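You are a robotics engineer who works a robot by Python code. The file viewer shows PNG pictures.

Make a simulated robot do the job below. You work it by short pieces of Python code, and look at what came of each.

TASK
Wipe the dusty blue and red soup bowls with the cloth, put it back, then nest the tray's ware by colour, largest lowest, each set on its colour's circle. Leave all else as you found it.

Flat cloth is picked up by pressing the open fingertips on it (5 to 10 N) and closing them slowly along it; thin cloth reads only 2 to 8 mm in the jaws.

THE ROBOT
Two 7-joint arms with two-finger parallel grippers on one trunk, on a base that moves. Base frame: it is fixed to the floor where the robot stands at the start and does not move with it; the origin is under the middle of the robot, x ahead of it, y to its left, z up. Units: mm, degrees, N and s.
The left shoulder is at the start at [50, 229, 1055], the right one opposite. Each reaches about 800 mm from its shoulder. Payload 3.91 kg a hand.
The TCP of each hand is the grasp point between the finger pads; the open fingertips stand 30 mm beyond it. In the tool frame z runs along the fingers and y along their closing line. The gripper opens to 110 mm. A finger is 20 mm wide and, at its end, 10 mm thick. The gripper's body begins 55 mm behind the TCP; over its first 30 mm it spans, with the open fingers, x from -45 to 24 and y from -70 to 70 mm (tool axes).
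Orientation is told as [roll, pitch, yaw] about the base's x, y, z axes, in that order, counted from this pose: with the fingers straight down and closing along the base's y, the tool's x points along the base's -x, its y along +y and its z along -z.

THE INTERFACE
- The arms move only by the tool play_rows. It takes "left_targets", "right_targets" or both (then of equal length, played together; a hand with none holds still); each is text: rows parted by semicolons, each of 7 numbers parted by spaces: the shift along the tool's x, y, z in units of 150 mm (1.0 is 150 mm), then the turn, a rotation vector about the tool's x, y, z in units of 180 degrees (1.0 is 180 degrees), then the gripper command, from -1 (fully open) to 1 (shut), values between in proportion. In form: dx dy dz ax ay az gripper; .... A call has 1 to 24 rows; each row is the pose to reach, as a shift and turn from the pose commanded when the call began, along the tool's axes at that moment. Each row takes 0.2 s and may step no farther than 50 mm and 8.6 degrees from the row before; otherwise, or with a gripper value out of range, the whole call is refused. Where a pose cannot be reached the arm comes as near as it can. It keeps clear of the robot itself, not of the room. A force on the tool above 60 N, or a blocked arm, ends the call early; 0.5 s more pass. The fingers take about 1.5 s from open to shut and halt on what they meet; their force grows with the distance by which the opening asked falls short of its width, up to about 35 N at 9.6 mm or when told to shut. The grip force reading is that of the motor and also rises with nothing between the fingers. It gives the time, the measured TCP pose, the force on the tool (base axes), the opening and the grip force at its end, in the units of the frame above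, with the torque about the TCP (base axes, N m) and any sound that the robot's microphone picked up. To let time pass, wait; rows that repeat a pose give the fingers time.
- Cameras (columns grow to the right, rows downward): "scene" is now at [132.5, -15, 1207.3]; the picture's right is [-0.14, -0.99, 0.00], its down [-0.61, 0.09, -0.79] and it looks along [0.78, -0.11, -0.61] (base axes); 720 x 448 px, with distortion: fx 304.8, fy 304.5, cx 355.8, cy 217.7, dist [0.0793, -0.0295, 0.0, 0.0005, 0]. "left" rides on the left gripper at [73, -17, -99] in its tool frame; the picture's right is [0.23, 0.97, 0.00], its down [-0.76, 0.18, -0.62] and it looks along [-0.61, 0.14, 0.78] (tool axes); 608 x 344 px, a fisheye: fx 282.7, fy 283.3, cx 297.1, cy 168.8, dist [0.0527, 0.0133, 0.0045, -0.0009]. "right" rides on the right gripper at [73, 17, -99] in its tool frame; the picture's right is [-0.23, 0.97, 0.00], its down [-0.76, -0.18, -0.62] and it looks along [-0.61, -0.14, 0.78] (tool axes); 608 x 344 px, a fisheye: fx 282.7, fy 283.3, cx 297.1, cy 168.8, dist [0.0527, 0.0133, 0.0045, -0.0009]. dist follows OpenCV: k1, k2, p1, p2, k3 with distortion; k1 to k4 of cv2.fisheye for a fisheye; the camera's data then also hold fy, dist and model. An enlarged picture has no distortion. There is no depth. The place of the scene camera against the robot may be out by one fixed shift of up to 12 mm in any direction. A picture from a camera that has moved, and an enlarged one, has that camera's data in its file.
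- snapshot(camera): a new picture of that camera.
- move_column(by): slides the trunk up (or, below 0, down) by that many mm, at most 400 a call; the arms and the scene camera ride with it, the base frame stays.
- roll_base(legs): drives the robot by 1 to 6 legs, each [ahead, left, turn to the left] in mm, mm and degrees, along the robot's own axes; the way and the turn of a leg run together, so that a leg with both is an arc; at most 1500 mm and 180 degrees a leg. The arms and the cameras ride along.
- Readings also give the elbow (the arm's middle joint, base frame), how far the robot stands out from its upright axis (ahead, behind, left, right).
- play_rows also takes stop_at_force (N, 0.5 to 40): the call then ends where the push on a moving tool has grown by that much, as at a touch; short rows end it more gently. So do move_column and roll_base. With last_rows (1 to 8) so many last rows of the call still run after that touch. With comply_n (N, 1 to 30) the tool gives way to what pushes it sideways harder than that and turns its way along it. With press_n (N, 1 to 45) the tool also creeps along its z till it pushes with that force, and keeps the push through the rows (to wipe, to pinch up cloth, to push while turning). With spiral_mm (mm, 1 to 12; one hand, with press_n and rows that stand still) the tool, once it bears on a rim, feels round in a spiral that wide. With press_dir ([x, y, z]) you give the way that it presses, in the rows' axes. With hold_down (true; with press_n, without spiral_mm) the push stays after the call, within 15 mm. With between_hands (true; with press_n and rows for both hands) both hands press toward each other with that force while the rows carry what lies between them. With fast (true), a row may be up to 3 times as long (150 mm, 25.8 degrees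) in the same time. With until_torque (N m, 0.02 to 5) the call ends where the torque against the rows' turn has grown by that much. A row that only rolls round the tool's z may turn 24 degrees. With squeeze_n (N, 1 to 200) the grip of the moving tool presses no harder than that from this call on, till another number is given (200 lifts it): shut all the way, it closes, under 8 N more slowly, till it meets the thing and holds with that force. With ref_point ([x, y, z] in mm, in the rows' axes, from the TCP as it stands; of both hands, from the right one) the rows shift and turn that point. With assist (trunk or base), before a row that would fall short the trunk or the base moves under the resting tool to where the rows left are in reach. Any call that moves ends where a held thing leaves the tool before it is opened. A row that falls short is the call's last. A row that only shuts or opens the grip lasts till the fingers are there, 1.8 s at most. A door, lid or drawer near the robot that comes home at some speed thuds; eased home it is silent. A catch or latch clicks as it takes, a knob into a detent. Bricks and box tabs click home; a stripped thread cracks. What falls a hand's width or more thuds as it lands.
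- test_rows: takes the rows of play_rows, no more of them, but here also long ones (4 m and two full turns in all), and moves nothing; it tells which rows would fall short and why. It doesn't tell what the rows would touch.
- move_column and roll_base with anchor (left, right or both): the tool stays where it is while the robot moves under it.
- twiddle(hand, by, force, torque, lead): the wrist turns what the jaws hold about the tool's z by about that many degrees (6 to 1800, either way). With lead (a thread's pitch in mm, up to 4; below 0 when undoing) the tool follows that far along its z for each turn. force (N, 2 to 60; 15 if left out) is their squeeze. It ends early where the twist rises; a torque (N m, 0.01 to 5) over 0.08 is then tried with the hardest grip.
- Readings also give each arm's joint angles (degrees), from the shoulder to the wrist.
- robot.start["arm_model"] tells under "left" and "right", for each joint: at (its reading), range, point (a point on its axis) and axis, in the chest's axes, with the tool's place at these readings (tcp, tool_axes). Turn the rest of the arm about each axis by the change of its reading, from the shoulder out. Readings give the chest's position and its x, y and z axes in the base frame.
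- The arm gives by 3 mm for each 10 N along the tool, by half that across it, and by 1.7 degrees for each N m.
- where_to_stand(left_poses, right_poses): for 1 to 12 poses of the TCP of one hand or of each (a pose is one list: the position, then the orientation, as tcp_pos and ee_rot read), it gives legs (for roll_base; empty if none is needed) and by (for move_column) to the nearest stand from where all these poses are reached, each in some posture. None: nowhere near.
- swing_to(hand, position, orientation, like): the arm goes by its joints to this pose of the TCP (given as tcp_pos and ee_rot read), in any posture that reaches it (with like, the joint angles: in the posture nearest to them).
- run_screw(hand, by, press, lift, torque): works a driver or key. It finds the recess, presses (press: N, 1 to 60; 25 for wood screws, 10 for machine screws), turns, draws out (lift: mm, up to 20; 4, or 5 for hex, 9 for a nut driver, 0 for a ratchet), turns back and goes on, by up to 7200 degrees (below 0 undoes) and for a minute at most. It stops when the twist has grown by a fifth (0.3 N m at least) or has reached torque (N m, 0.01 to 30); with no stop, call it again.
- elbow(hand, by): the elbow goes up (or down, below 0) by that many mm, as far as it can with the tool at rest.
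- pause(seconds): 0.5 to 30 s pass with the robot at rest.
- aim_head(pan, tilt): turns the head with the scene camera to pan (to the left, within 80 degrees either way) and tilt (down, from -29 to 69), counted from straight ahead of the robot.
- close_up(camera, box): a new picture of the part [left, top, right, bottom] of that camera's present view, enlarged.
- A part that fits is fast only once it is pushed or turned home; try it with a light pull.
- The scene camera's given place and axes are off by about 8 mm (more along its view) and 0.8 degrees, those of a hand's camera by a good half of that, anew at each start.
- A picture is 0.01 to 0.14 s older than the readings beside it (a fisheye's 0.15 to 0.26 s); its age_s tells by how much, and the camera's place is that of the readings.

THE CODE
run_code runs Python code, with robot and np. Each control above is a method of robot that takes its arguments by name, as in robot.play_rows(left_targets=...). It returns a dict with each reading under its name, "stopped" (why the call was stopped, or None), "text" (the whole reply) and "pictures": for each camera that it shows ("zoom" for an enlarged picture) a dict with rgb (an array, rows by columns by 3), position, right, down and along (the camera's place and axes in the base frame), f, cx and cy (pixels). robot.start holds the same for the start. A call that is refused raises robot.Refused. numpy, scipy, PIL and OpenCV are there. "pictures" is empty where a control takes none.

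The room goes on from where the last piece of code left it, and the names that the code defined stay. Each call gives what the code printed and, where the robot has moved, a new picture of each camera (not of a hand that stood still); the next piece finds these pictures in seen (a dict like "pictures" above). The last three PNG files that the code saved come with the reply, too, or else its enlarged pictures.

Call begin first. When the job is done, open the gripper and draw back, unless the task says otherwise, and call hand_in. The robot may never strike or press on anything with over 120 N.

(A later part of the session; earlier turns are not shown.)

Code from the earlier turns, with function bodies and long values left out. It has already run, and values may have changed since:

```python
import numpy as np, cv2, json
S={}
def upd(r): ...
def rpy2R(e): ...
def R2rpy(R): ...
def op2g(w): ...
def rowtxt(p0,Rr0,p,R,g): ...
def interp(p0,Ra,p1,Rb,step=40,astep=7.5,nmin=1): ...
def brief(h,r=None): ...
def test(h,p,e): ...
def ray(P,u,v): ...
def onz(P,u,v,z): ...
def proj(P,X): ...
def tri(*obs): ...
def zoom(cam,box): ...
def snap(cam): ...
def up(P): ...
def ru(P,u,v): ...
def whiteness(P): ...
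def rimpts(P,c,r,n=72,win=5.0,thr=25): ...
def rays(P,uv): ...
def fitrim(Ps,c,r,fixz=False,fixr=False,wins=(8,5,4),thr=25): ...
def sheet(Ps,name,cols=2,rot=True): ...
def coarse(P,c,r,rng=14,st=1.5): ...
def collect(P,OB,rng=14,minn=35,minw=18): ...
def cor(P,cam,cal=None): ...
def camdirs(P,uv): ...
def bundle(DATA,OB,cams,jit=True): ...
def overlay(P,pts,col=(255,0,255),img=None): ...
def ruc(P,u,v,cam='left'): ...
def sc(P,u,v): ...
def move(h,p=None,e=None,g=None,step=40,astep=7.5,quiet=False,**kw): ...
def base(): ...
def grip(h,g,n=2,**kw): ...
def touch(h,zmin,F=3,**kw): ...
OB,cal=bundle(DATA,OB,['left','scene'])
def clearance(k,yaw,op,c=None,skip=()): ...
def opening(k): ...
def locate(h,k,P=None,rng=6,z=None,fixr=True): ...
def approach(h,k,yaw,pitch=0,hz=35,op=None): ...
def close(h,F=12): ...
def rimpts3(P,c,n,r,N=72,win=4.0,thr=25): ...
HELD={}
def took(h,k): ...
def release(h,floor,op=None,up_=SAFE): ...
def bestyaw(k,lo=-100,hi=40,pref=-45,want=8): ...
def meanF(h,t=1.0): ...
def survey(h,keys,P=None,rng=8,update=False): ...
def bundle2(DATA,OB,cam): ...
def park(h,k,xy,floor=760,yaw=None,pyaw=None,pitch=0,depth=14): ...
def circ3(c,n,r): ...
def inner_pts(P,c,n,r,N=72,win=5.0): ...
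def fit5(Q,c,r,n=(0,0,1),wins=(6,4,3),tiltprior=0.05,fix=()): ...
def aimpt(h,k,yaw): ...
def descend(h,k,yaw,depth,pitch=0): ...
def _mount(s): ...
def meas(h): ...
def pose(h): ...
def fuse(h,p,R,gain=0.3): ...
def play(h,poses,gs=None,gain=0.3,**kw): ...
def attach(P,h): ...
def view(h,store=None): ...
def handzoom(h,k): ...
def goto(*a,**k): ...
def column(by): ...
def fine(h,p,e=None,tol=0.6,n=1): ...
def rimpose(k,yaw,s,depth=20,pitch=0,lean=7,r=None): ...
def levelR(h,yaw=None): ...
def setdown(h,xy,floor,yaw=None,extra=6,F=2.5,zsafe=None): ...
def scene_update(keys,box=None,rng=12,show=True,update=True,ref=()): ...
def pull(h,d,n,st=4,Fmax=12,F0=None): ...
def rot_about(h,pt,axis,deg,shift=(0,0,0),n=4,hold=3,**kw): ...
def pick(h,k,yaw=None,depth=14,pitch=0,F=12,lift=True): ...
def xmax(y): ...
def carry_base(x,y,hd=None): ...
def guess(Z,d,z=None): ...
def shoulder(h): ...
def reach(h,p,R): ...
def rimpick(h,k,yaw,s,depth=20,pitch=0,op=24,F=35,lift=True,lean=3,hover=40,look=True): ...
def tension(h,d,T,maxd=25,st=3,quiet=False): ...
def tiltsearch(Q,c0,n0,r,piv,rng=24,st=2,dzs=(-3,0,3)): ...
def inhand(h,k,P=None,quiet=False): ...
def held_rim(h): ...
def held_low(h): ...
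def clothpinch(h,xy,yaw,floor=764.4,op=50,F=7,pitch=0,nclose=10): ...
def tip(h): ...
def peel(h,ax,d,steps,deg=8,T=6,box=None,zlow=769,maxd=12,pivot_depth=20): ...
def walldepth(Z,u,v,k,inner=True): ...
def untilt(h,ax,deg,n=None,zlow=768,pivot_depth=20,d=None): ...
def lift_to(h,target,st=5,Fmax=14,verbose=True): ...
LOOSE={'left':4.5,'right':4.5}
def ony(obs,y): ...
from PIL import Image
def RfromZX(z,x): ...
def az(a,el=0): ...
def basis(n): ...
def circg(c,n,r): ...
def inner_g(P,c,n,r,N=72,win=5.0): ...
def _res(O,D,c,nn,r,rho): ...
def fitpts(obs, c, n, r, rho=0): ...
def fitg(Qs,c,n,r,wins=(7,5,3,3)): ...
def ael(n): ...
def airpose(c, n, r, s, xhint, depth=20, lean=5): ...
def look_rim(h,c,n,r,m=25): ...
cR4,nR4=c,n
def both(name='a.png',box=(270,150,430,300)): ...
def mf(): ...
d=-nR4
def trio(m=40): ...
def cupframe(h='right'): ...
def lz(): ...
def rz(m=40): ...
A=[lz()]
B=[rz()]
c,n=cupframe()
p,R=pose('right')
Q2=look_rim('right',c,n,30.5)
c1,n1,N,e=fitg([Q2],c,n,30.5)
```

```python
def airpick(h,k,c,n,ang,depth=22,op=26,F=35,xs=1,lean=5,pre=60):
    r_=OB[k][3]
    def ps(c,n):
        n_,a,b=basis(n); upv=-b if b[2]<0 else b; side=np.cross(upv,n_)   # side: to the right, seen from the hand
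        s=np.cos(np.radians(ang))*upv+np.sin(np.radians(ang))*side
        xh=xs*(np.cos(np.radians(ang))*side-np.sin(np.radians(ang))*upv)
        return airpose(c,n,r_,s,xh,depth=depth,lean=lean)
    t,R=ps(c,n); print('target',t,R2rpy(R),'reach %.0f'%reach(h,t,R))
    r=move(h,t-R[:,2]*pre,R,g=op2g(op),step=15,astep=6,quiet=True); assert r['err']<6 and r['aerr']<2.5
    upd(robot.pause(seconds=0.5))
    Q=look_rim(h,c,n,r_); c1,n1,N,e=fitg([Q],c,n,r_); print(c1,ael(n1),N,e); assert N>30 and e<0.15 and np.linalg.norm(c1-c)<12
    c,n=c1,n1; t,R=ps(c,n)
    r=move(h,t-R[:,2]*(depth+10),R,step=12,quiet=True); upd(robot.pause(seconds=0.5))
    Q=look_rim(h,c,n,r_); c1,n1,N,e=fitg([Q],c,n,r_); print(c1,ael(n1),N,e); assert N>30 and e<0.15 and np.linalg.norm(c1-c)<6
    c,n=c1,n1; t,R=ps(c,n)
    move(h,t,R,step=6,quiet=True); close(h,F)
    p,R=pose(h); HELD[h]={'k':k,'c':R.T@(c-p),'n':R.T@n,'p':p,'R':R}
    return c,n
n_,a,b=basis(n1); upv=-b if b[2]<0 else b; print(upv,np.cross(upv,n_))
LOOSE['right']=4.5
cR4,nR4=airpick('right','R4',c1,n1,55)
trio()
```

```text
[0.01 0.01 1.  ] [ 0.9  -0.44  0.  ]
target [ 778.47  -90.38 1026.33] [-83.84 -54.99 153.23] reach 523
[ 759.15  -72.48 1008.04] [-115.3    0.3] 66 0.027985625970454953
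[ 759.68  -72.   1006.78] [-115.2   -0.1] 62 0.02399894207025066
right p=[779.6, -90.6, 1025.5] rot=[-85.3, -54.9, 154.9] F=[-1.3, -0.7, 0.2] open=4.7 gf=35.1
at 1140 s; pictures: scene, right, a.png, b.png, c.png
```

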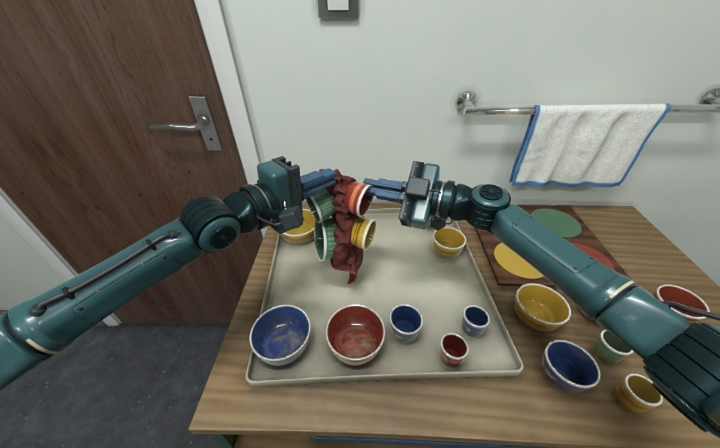

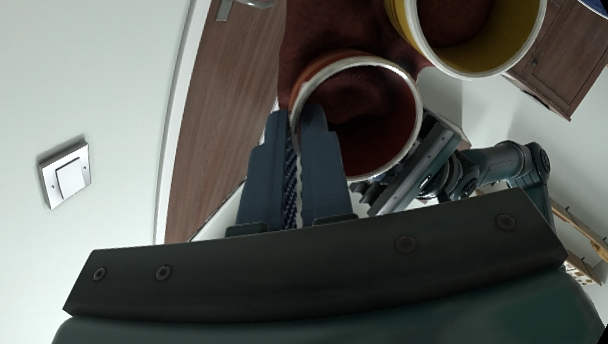

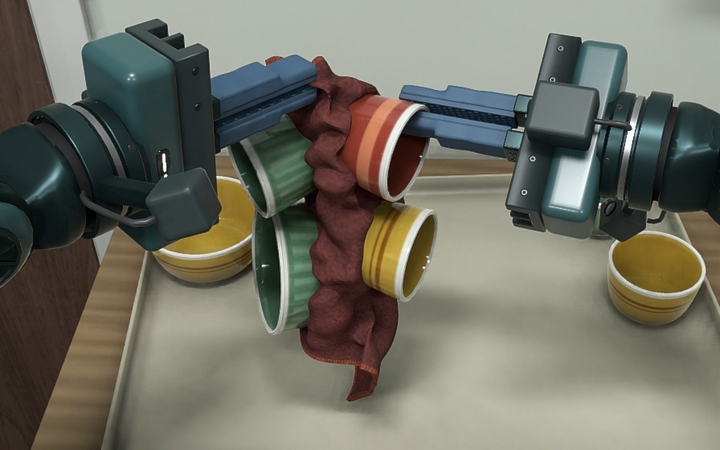

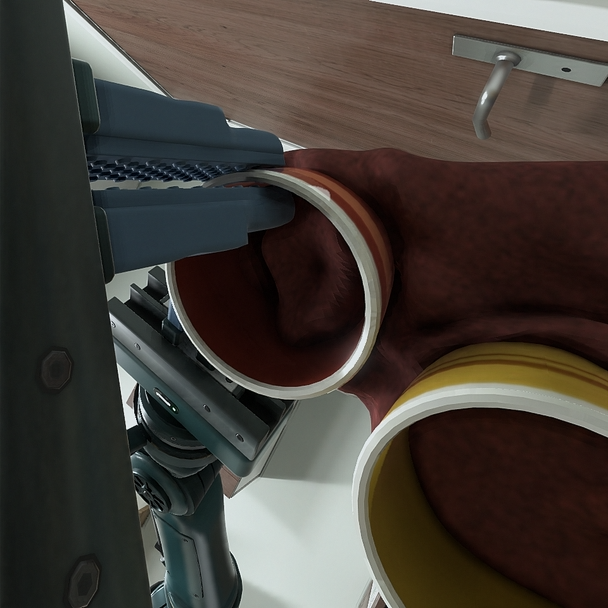

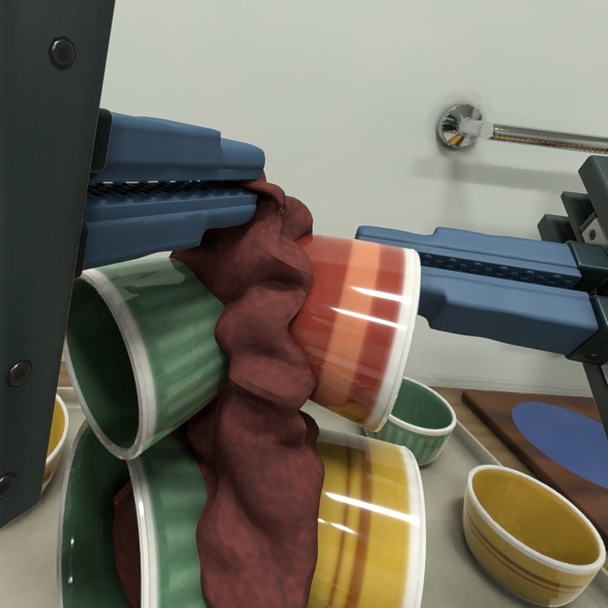

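```python
LOOSE['left']=15; LOOSE['right']=15
c,n=cupframe(); upv=np.array([0,0,1.]); T=c-40*n+27*upv
v=tip('left')-T; print(v,np.linalg.norm(v)); rho=np.linalg.norm(v); ph=np.degrees(np.arctan2(v[2],-v@n))
side=np.cross(upv,n); lat=v@side; print(rho,ph,lat)
def totip(h,t,step=3,hold=2):
    p,R=pose(h); q=np.array(t)-30*R[:,2]
    return play(h,(interp(p,R,q,R,step=step)+[(q,R)]*hold)[:24],gain=0)
rho=36
for ph in range(50,141,10):
    lat*=0.7
    totip('left',T+rho*(-n*np.cos(np.radians(ph))+upv*np.sin(np.radians(ph)))+lat*side); a,b=mf()
    F=np.linalg.norm(b); print(ph,round(rho,1),tip('left').round(0),a,b,'along n %.1f up %.1f'%(b@n,b[2]))
    rho+=np.clip((4-F)*1.0,-4,3)
    if F>12: break
trio()
```

```text
[-3.14 28.73 23.41] 37.194582806647595
37.194582806647595 43.4643174869353 -15.05588899955235
50 36 [ 777.  -10. 1061.] [-0.19  0.62 -5.15] [ 0.58 -0.6   1.15] along n 0.3 up 1.1
60 38.6 [ 778.  -15. 1067.] [-0.97  1.14 -7.84] [ 0.84 -1.03  3.69] along n 0.6 up 3.7
70 38.7 [ 778.  -22. 1070.] [-0.81  2.48 -9.27] [ 1.21 -2.65  5.06] along n 1.9 up 5.1
80 36.8 [ 776.  -28. 1070.] [-0.58  4.66 -9.63] [ 0.71 -4.5   5.41] along n 3.8 up 5.4
90 33.7 [ 774.  -35. 1068.] [ 0.12  5.8  -8.87] [ 0.09 -5.72  4.92] along n 5.1 up 4.9
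100 30.2 [ 773.  -40. 1064.] [ 0.39  6.83 -8.2 ] [-0.46 -7.38  3.8 ] along n 6.9 up 3.8
110 26.2 [ 772.  -43. 1058.] [ 0.46  8.09 -6.09] [-0.63 -8.03  1.99] along n 7.5 up 2.0
120 22.2 [ 771.  -45. 1053.] [ 0.56  8.01 -4.04] [-0.62 -8.44 -0.36] along n 7.9 up -0.4
130 18.2 [ 771.  -46. 1048.] [-0.2   7.66 -1.59] [ 0.17 -7.83 -2.43] along n 7.0 up -2.4
140 14.2 [ 772.  -45. 1043.] [-0.51  7.49  0.91] [ 0.56 -7.8  -4.78] along n 6.8 up -4.8
at 1161 s; pictures: scene, right, left, a.png, b.png, c.png
```

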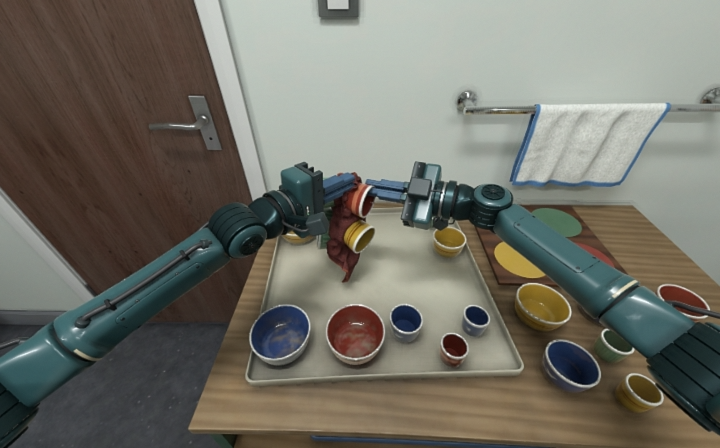

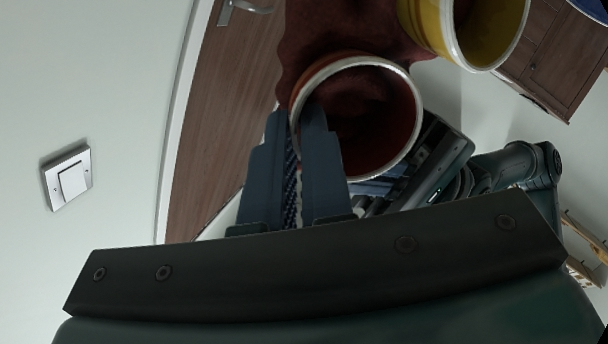

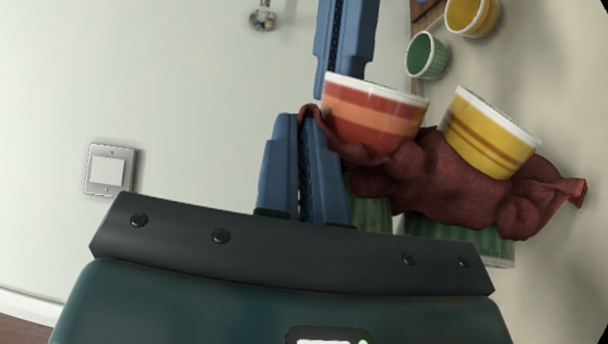

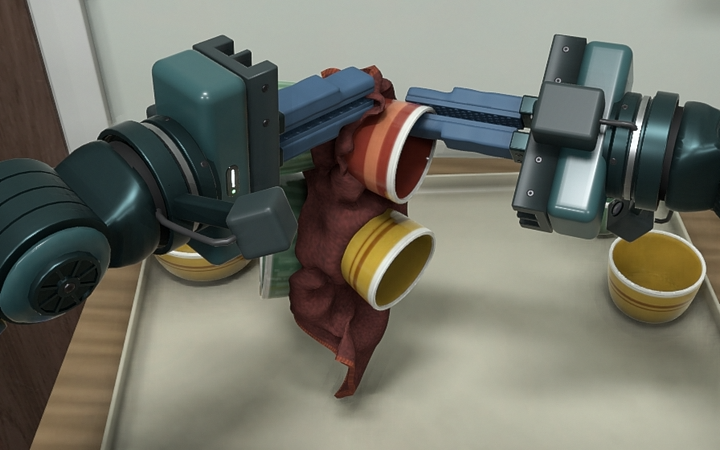

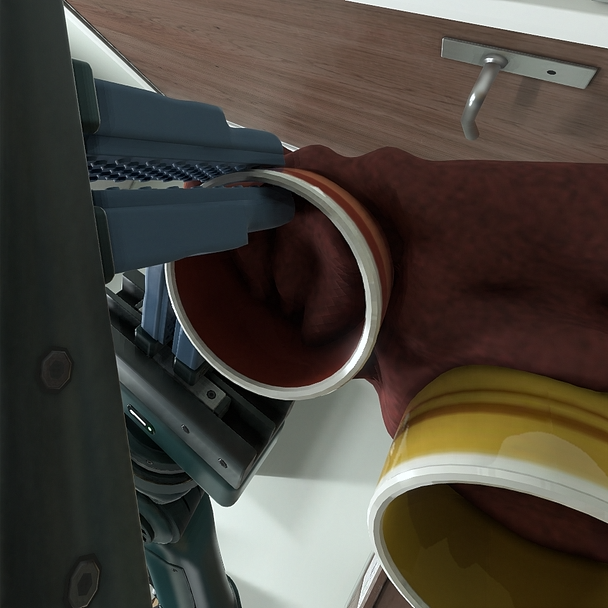

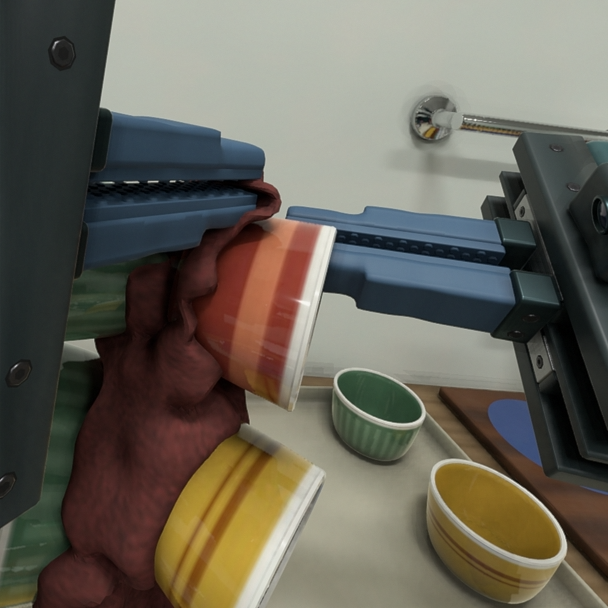

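```python
totip('left',[774,-25,1058]); totip('left',[774,-8,1050]); print(mf())
totip('left',[774,-4,1036]); print(mf())
grip('left',op2g(12),n=3); print(mf()); grip('left',op2g(30),n=3)
p,R=pose('left'); move('left',p-R[:,2]*40+[0,0,15],R,step=8); print(mf())
LOOSE['left']=4.5
p,R=pose('left'); move('left',p-R[:,2]*60,R,step=20)
trio()
```

```text
(array([ 0.43,  0.5 , -2.04]), array([-0.51, -0.32, -2.12]))
(array([ 0.1 , -0.02, -0.73]), array([-0.06,  0.  , -3.35]))
(array([-0.05,  0.11, -0.19]), array([-0.05,  0.04, -4.11]))
left p=[725.8, 46.8, 1055.8] rot=[-85.3, 0.1, 45.0] F=[0.3, 0.3, 0.9] open=29.6 gf=0.1
(array([ 0.2 , -0.12, -0.02]), array([-0.18, -0.21, -3.94]))
left p=[684.2, 89.8, 1061.0] rot=[-85.3, 0.1, 45.0] F=[0.5, -0.3, -0.4] open=29.6 gf=0.1
at 1176 s; pictures: scene, right, left, a.png, b.png, c.png
```

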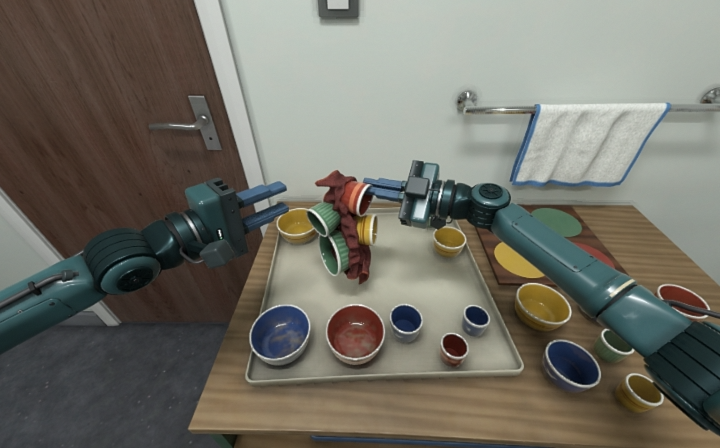

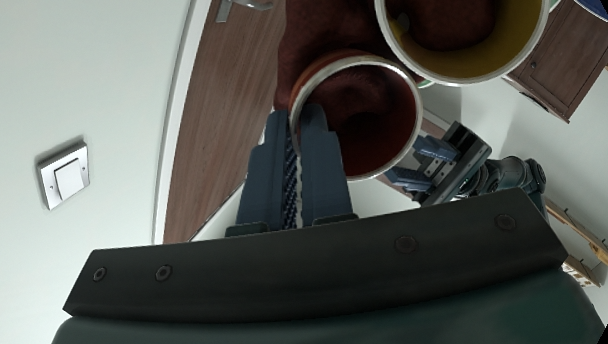

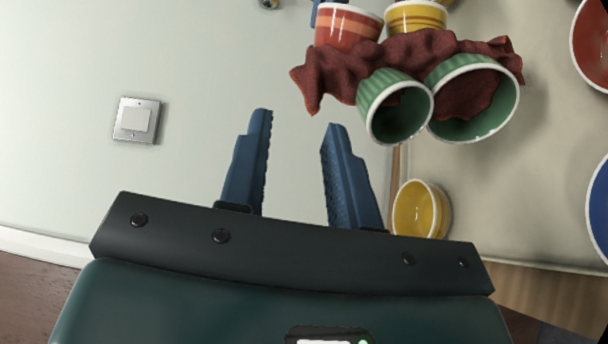

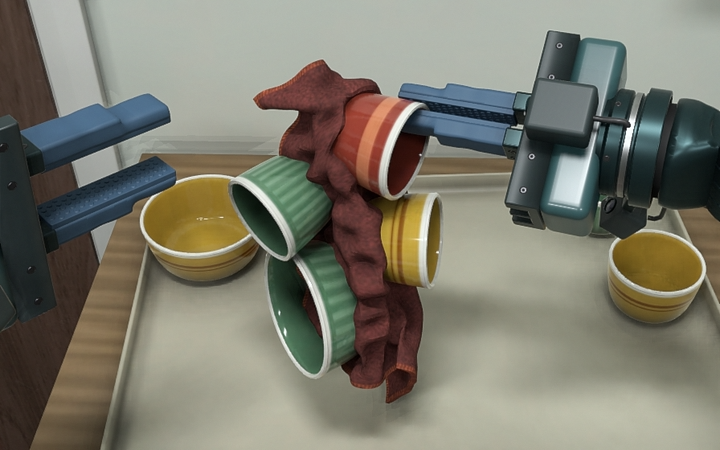

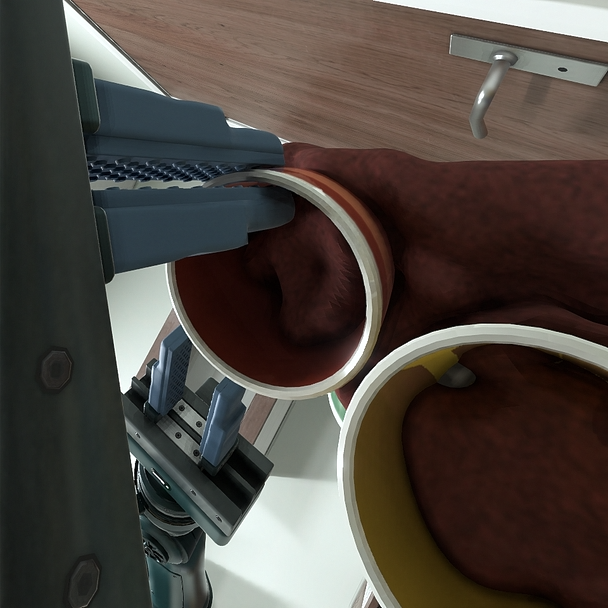

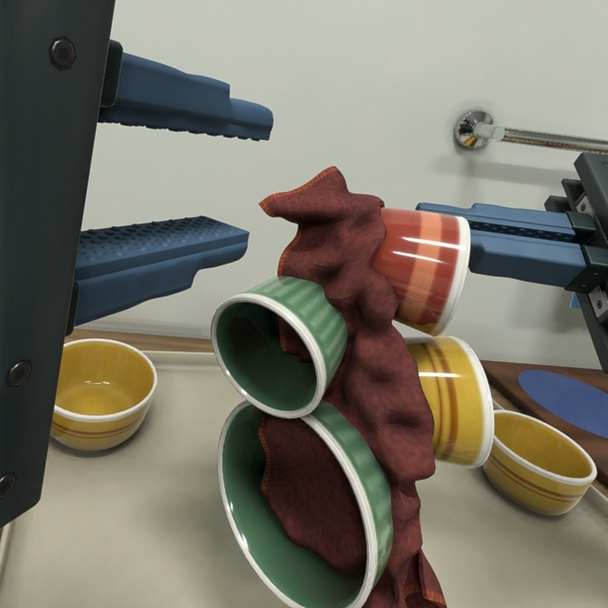

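```python
LOOSE['right']=7
c,n=cupframe(); ax=np.cross(n,[0,0,1.]); ang=np.degrees(np.arccos(n[2])); print(c,ang)
sh=np.array([735,-85,1055])-c
rot_about('right',c,ax,ang/2,shift=sh/2,n=14,hold=2)
c,n=cupframe(); rot_about('right',c,ax,ang/2,shift=sh/2,n=14,hold=2)
print(cupframe(),S['right_joint angles'],S["right joints allow a turn about the tool's z of"])
c,n=cupframe(); rot_about('right',c,[0,0,-1],65,n=18,hold=2)
c,n=cupframe(); rot_about('right',c,[0,0,-1],65,n=18,hold=2)
upd(robot.pause(seconds=4))
print(cupframe(),S['right_joint angles'])
both(box=(290,150,450,320))
Z3=attach(zoom('left',[230,0,560,200]),'left'); Image.fromarray(np.rot90(Z3['rgb'],-1)).save('c.png')
```

```text
[ 759.68  -72.   1006.78] 90.07929724932804
[774.1, -83.0, 1048.5] [-24.7, -35.4, 109.6] F [-0.2, 0.0, -4.1] other [0.1, 0.2, 0.5] open 4.7 29.6 
[765.8, -79.5, 1062.1] [5.1, 0.0, 100.0] F [0.1, -0.2, -4.3] other [0.0, -0.1, 0.7] open 4.7 29.6 
(array([ 735.,  -85., 1055.]), array([ 0., -0.,  1.])) [95.7, -7.1, -98.1, 26.7, 102.4, -95.7, -66.6] [240.0, -100.0]
[752.4, -110.4, 1062.2] [5.0, 0.0, 34.9] F [-0.9, 0.1, -4.6] other [0.3, -0.1, -0.2] open 4.7 29.6 
[719.7, -111.6, 1062.6] [4.9, -0.1, -30.3] F [0.0, -0.2, -4.5] other [0.2, -0.1, -0.4] open 4.7 29.6 
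(array([ 735.,  -85., 1055.]), array([-0.,  0.,  1.])) [104.2, 15.9, -106.0, 70.9, 107.5, -78.5, 82.1]
at 1197 s; pictures: scene, right, a.png, c.png
```

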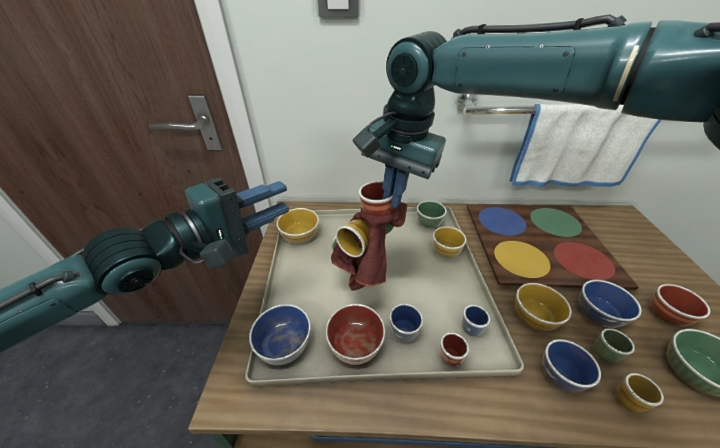

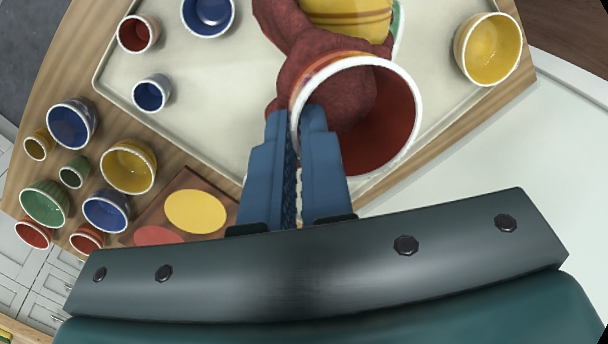

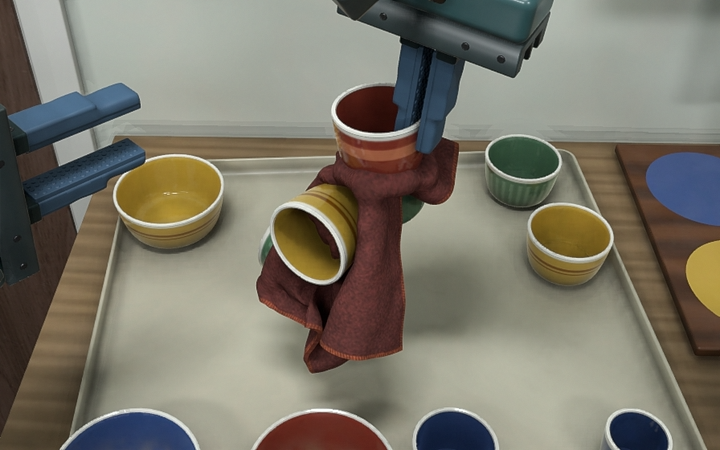

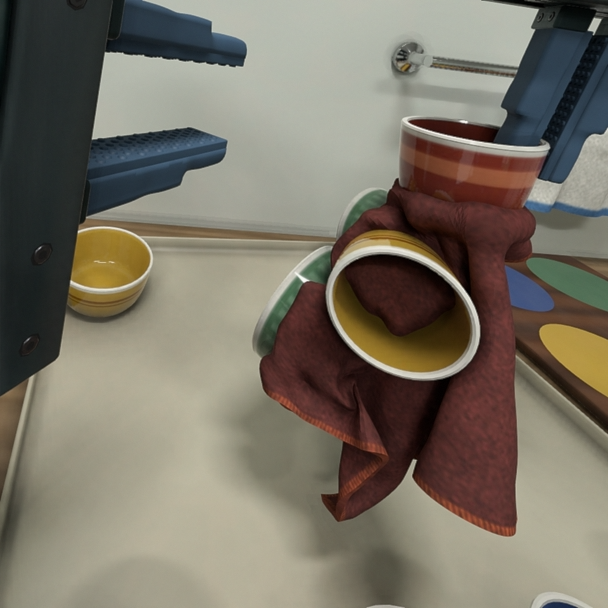

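```python
c,n=cupframe(); rot_about('right',c,[0,0,-1],80,shift=[10,5,10],n=20,hold=2)
print(S['right_joint angles'])
RL=RfromZX(az(-20,-10),[0,0,1])
test('left',np.array([600,-20,990]),RL)
move('left',np.array([600,-20,990]),RL,g=op2g(30),step=20,astep=6); print(S['left_joint angles'],S['left_elbow'])
upd(robot.pause(seconds=5))
Za=both(box=(290,150,450,320))
Zl=attach(zoom('left',[180,0,440,180]),'left'); Image.fromarray(up(Zl)).save('c.png')
```

```text
[714.9, -67.8, 1073.8] [4.7, 0.2, -110.1] F [0.0, -0.7, -4.7] other [0.6, -0.1, -0.2] open 4.7 29.6 
[110.2, 5.3, -114.3, 66.1, 113.3, -77.8, 164.7]
left hand would fall short: row 1 (row 1: the arm would meet the robot's body; short by 26.0 mm and 16.0 degrees; another posture of the arm reaches the last pose; with assist the robot looks for a place from which the rows are in reach)
left p=[613.5, -2.0, 1000.1] rot=[-63.0, 74.6, 93.3] F=[0.5, -0.7, -0.6] open=29.6 gf=0.0
  !! SHORT by 24.7 mm 14.8 deg ["left hand out of reach, approached as far as the arm can: row 14 (row 14: the arm would meet the robot's body; short by 5.0 mm and 3.0 degrees)", "left joints allow a turn about the tool's z of: [360.0, 0.0]"]
[-8.6, 3.7, -24.7, 126.7, -4.0, -34.4, 169.5] [188.1, 186.5, 905.6]
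at 1211 s; pictures: scene, right, left, a.png, c.png
```

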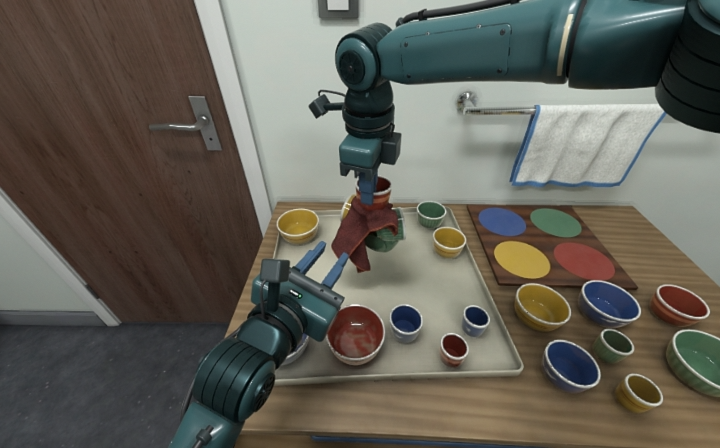

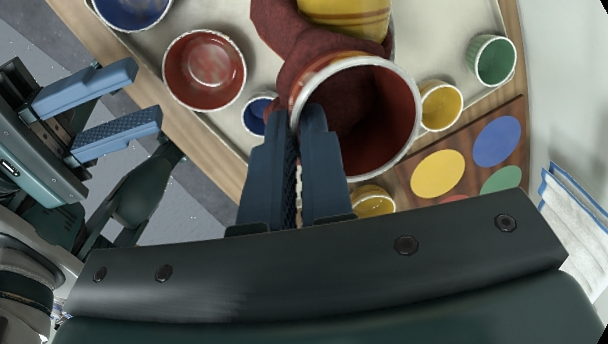

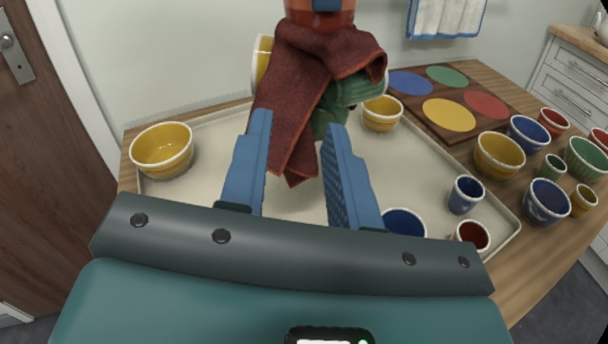

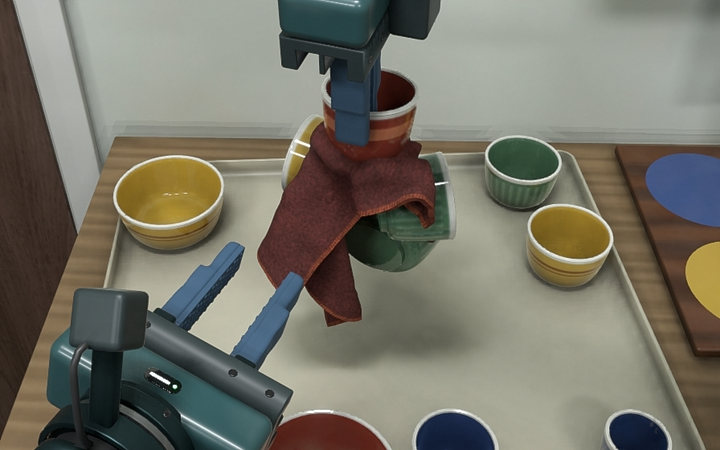

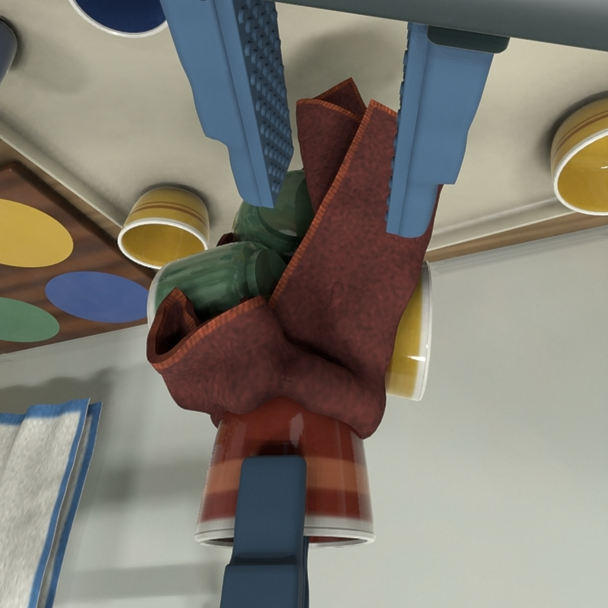

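```python
for a,b in [((360,213),(268,300)),((420,195),(152,362)),((390,204),(210,325)),((361,319),(352,78))]:
    print(tri(sc(Za,*a),ruc(Zl,*b,'left')))
c,n=cupframe(); print(c,pose('right')[0])
Zr=attach(zoom('right',[220,0,440,160]),'right'); Image.fromarray(up(Zr)).save('b.png')
```

```text
(array([706.7, -72.8, 984.6]), [0.3, 0.3])
(array([ 693.1, -111.1, 1009.9]), [2.6, 2.6])
(array([700.4, -92.9, 995.8]), [2.4, 2.4])
(array([842.7, -83.7, 704.6]), [6.2, 6.2])
[ 745.  -80. 1065.] [ 715.54  -69.58 1073.12]
at 1211 s; pictures: b.png
```

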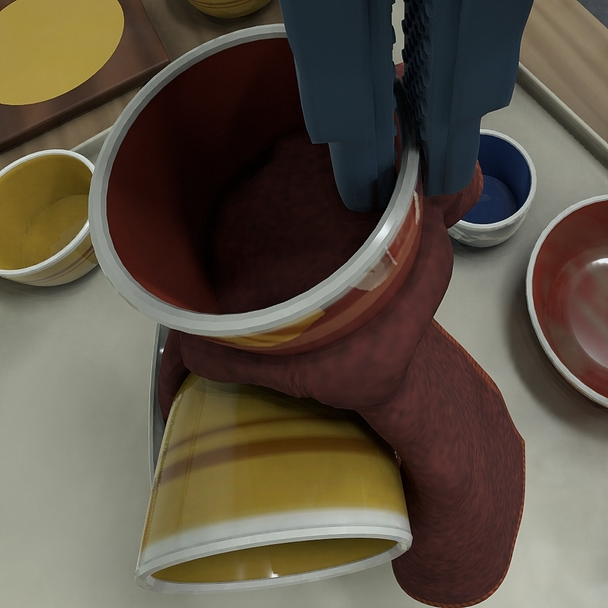

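```python
X1,_=tri(ruc(Zr,523,440,'right'),ruc(Zl,372,100,'left')); print(X1,_)
print(proj(cor(Za,'scene'),X1))
X2=tri(ruc(Zr,440,605,'right'),sc(Za,259,258)); print(X2)
K=np.array([706.7,-72.8,984.6])
pts=np.array([K+(X1-K)*f for f in np.linspace(0,1,7)])
print(pts)
Image.fromarray(overlay(cor(Zr,'right'),pts)[::-1,::-1]).save('b.png')
Image.fromarray(overlay(cor(Za,'scene'),pts)).save('a.png')
```

```text
[708.5 -24.9 884.4] [1.5, 1.5]
[[293.66 309.23]]
(array([760.5,   0.3, 886.9]), [4.5, 4.5])
[[706.7  -72.8  984.6 ]
 [707.   -64.82 967.9 ]
 [707.3  -56.83 951.2 ]
 [707.6  -48.85 934.5 ]
 [707.9  -40.87 917.8 ]
 [708.2  -32.88 901.1 ]
 [708.5  -24.9  884.4 ]]
at 1211 s; pictures: b.png, a.png
```

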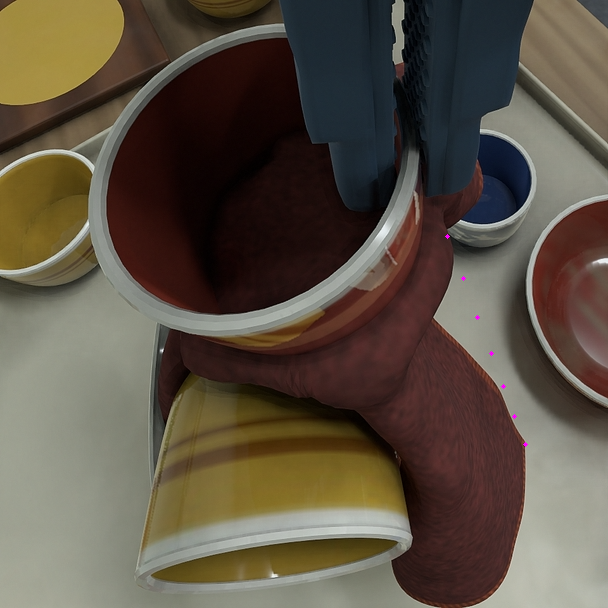

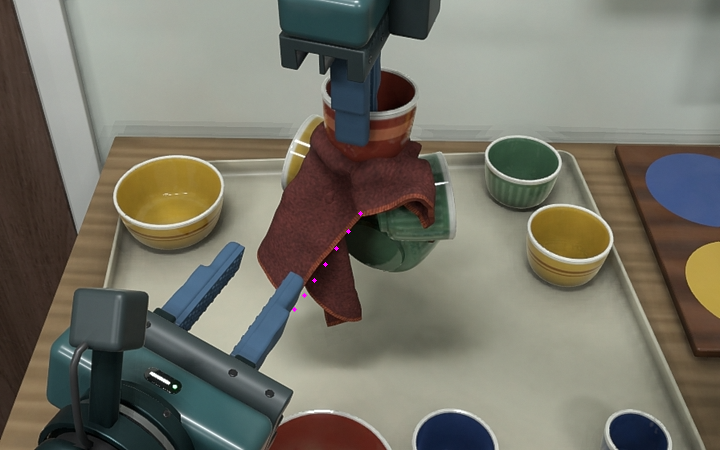

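```python
G=np.array([738,-18,908.])
RL=RfromZX(az(-50,-25),[0,0,-1])
Rm=RfromZX(az(-45,-15),az(-135))
p,R=pose('left')
r=test('left',np.array([620,90,1000]),Rm)
if 'every row' in r['text']:
    move('left',np.array([620,90,1000]),Rm,step=20,astep=6); print(S['left_joint angles'])
    r=test('left',G-RL[:,2]*110,RL)
    if 'every row' in r['text']:
        move('left',G-RL[:,2]*110,RL,g=op2g(90),step=20,astep=6); print(S['left_joint angles'],S['left_elbow'])
upd(robot.pause(seconds=1))
Za=both(box=(270,160,430,330))
Zl=attach(zoom('left',[150,0,470,220]),'left'); Image.fromarray(up(Zl)).save('c.png')
```

```text
every row is in reach
left p=[617.3, 89.8, 1000.0] rot=[-74.9, -0.5, 45.1] F=[-0.7, 0.7, 0.1] open=29.6 gf=0.0
[21.4, 61.6, -46.0, 124.5, 30.5, -15.1, 116.1]
every row is in reach
left p=[673.9, 58.8, 955.3] rot=[0.2, -65.1, -50.2] F=[-0.6, 0.3, 0.3] open=90.2 gf=0.1
[70.0, 54.8, -98.9, 108.4, 15.8, -9.2, 57.4] [397.3, 418.0, 1144.4]
at 1218 s; pictures: scene, left, a.png, c.png
```

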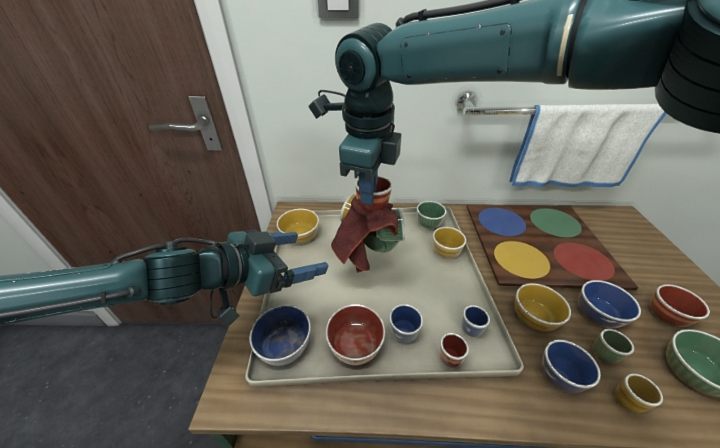

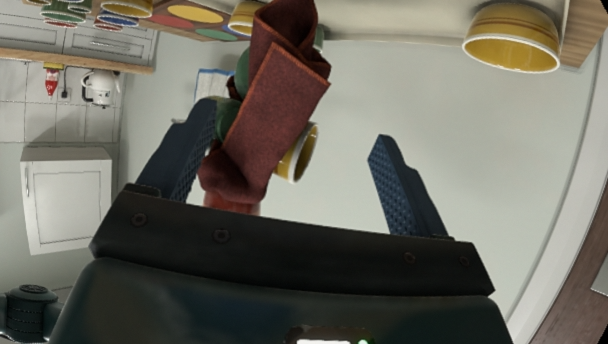

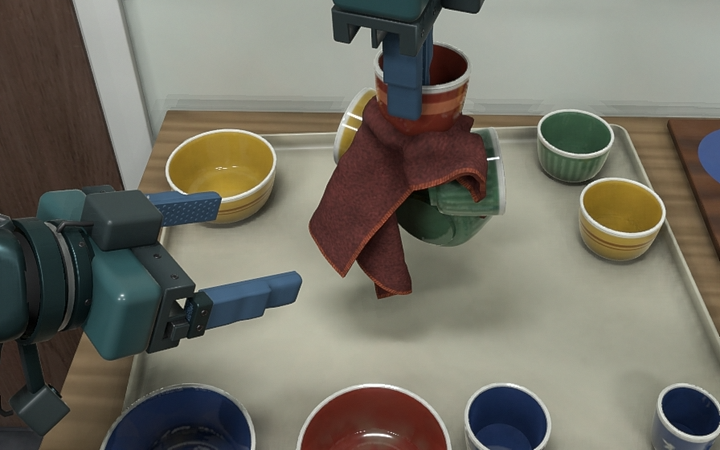

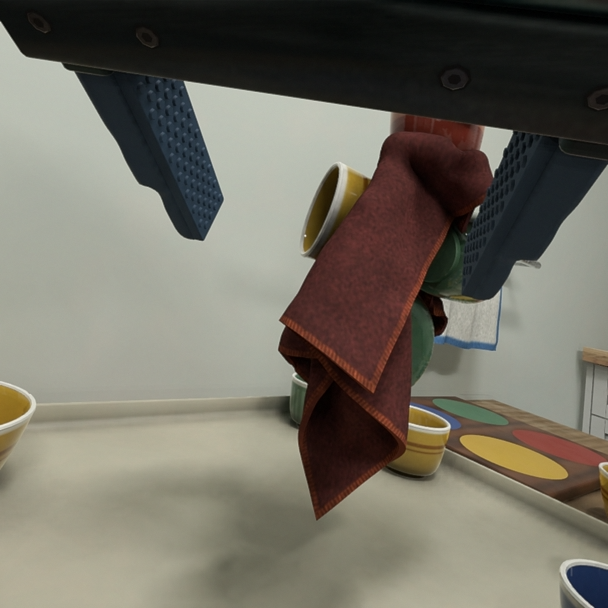

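```python
P1=tri(sc(Za,343,277),ruc(Zl,372,392)); P2=tri(sc(Za,309,228),ruc(Zl,281,320)); P3=tri(sc(Za,411,292),ruc(Zl,405,449)); P4=tri(sc(Za,379,298),ruc(Zl,317,519)); P5=tri(sc(Za,410,190),ruc(Zl,450,225))
print(P1,P2,P3,P4,P5,sep='\n')
p,R=pose('left')
for X in (P1,P2,P3,P4,P5): print(R.T@(X[0]-p))
```

```text
(array([712.1, -22.8, 886.8]), [0.4, 0.4])
(array([748.6,   6.2, 906.4]), [2.8, 2.8])
(array([725.8, -75.7, 853.3]), [0.5, 0.5])
(array([756. , -50. , 809.3]), [0.7, 0.7])
(array([714.5, -71. , 976.2]), [1.0, 1.0])
[ 24.92 -23.03 107.38]
[  6.65  23.58 100.24]
[ 34.45 -46.54 166.24]
[ 74.47  -6.91 184.57]
[-72.38 -52.13 104.51]
at 1218 s; pictures: none, as the robot has not moved
```

```python
p,R=pose('left')
move('left',p+R@np.array([-22,-12,60]),R,g=op2g(75),step=20)
move('left',p+R@np.array([-22,-12,106]),R,step=10)
play('left',[pose('left')]*10,gs=list(np.linspace(op2g(75),1,10)),squeeze_n=200)
close('left',200)
Za=both(box=(270,160,430,330))
Zl=attach(zoom('left',[150,0,470,220]),'left'); Image.fromarray(up(Zl)).save('c.png')
```

```text
left p=[705.5, 2.4, 950.5] rot=[0.0, -65.0, -49.9] F=[0.2, 0.0, 0.4] open=75.0 gf=0.0
left p=[733.5, -30.2, 930.6] rot=[0.0, -64.9, -50.1] F=[-0.4, -0.7, -0.2] open=75.0 gf=0.0
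left p=[732.8, -30.0, 930.3] rot=[0.6, -65.0, -50.5] F=[-0.2, -1.4, -0.1] open=6.4 gf=23.8
at 1235 s; pictures: scene, left, a.png, c.png
```

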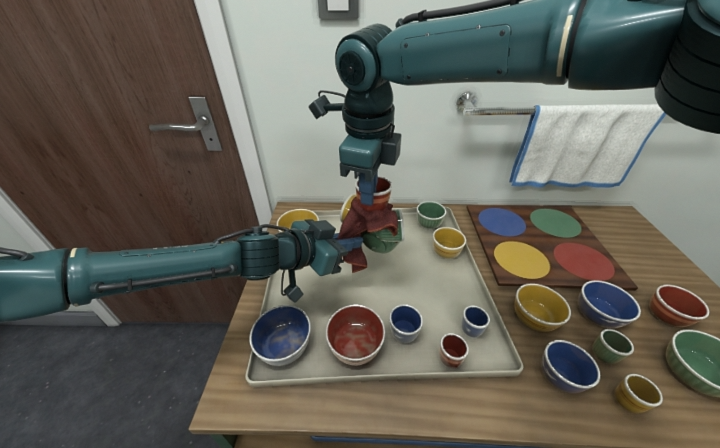

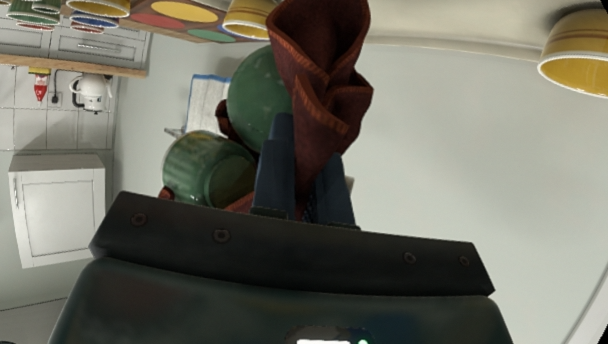

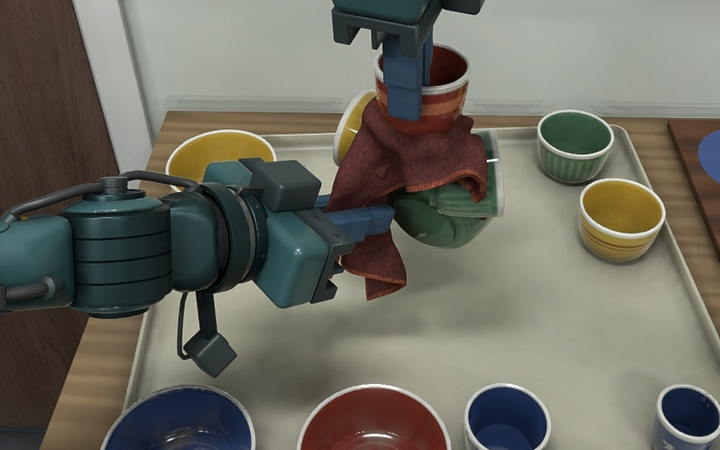

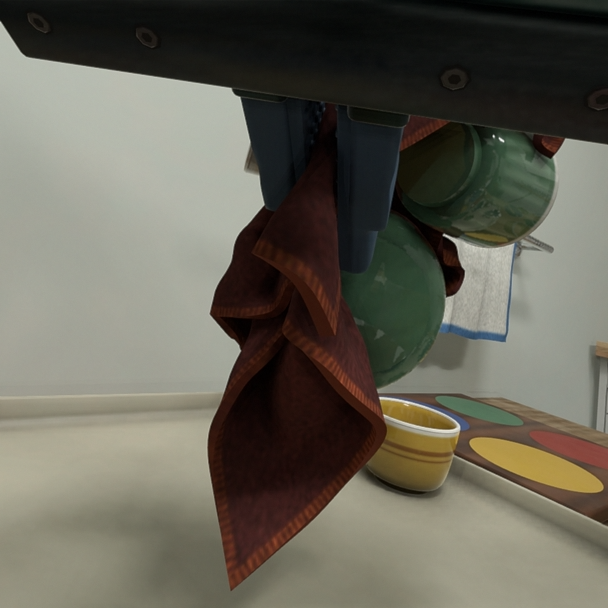

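```python
LOOSE['left']=15; LOOSE['right']=15
c,n=cupframe(); AZ=115; T=c-40*n+24*az(100)
def totcp(h,q,R=None,step=4,hold=2):
    p,R0=pose(h); R=R0 if R is None else R; q=np.array(q,float)
    ps=interp(p,R0,q,R,step=step,astep=3)+[(q,R)]*hold
    while ps:
        r=play(h,ps[:24],gain=0); ps=ps[24:]
        if r['stopped']: print('STOP',r['stopped']); break
    return r
print(np.linalg.norm(pose('left')[0]-T))
for el in (-55,-35,-15,5,30):
    totcp('left',T+88*az(AZ,el),step=6); a,b=mf(); print(el,pose('left')[0].round(0),a,b,S['left_opening'])
    if np.linalg.norm(a)>7: break
Za=both(box=(270,130,430,300))
Zl=attach(zoom('left',[150,0,470,220]),'left'); Image.fromarray(up(Zl)).save('c.png')
Zr=attach(zoom('right',[220,0,440,190]),'right'); Image.fromarray(up(Zr)).save('b.png')
```

```text
98.71001589290157
-55 [720. -11. 953.] [-0.03 -0.18 -0.55] [ 0.    0.22 -4.02] 6.4
-35 [710.   9. 975.] [ 1.42 -2.09  0.11] [-1.43  1.89 -3.74] 6.4
-15 [ 705.   21. 1002.] [ 2.14 -3.51 -1.47] [-2.03  3.43 -2.47] 6.4
5 [ 704.   23. 1033.] [ 3.77 -4.88 -5.03] [-3.36  4.99  0.54] 6.4
at 1246 s; pictures: scene, right, left, a.png, c.png, b.png
```

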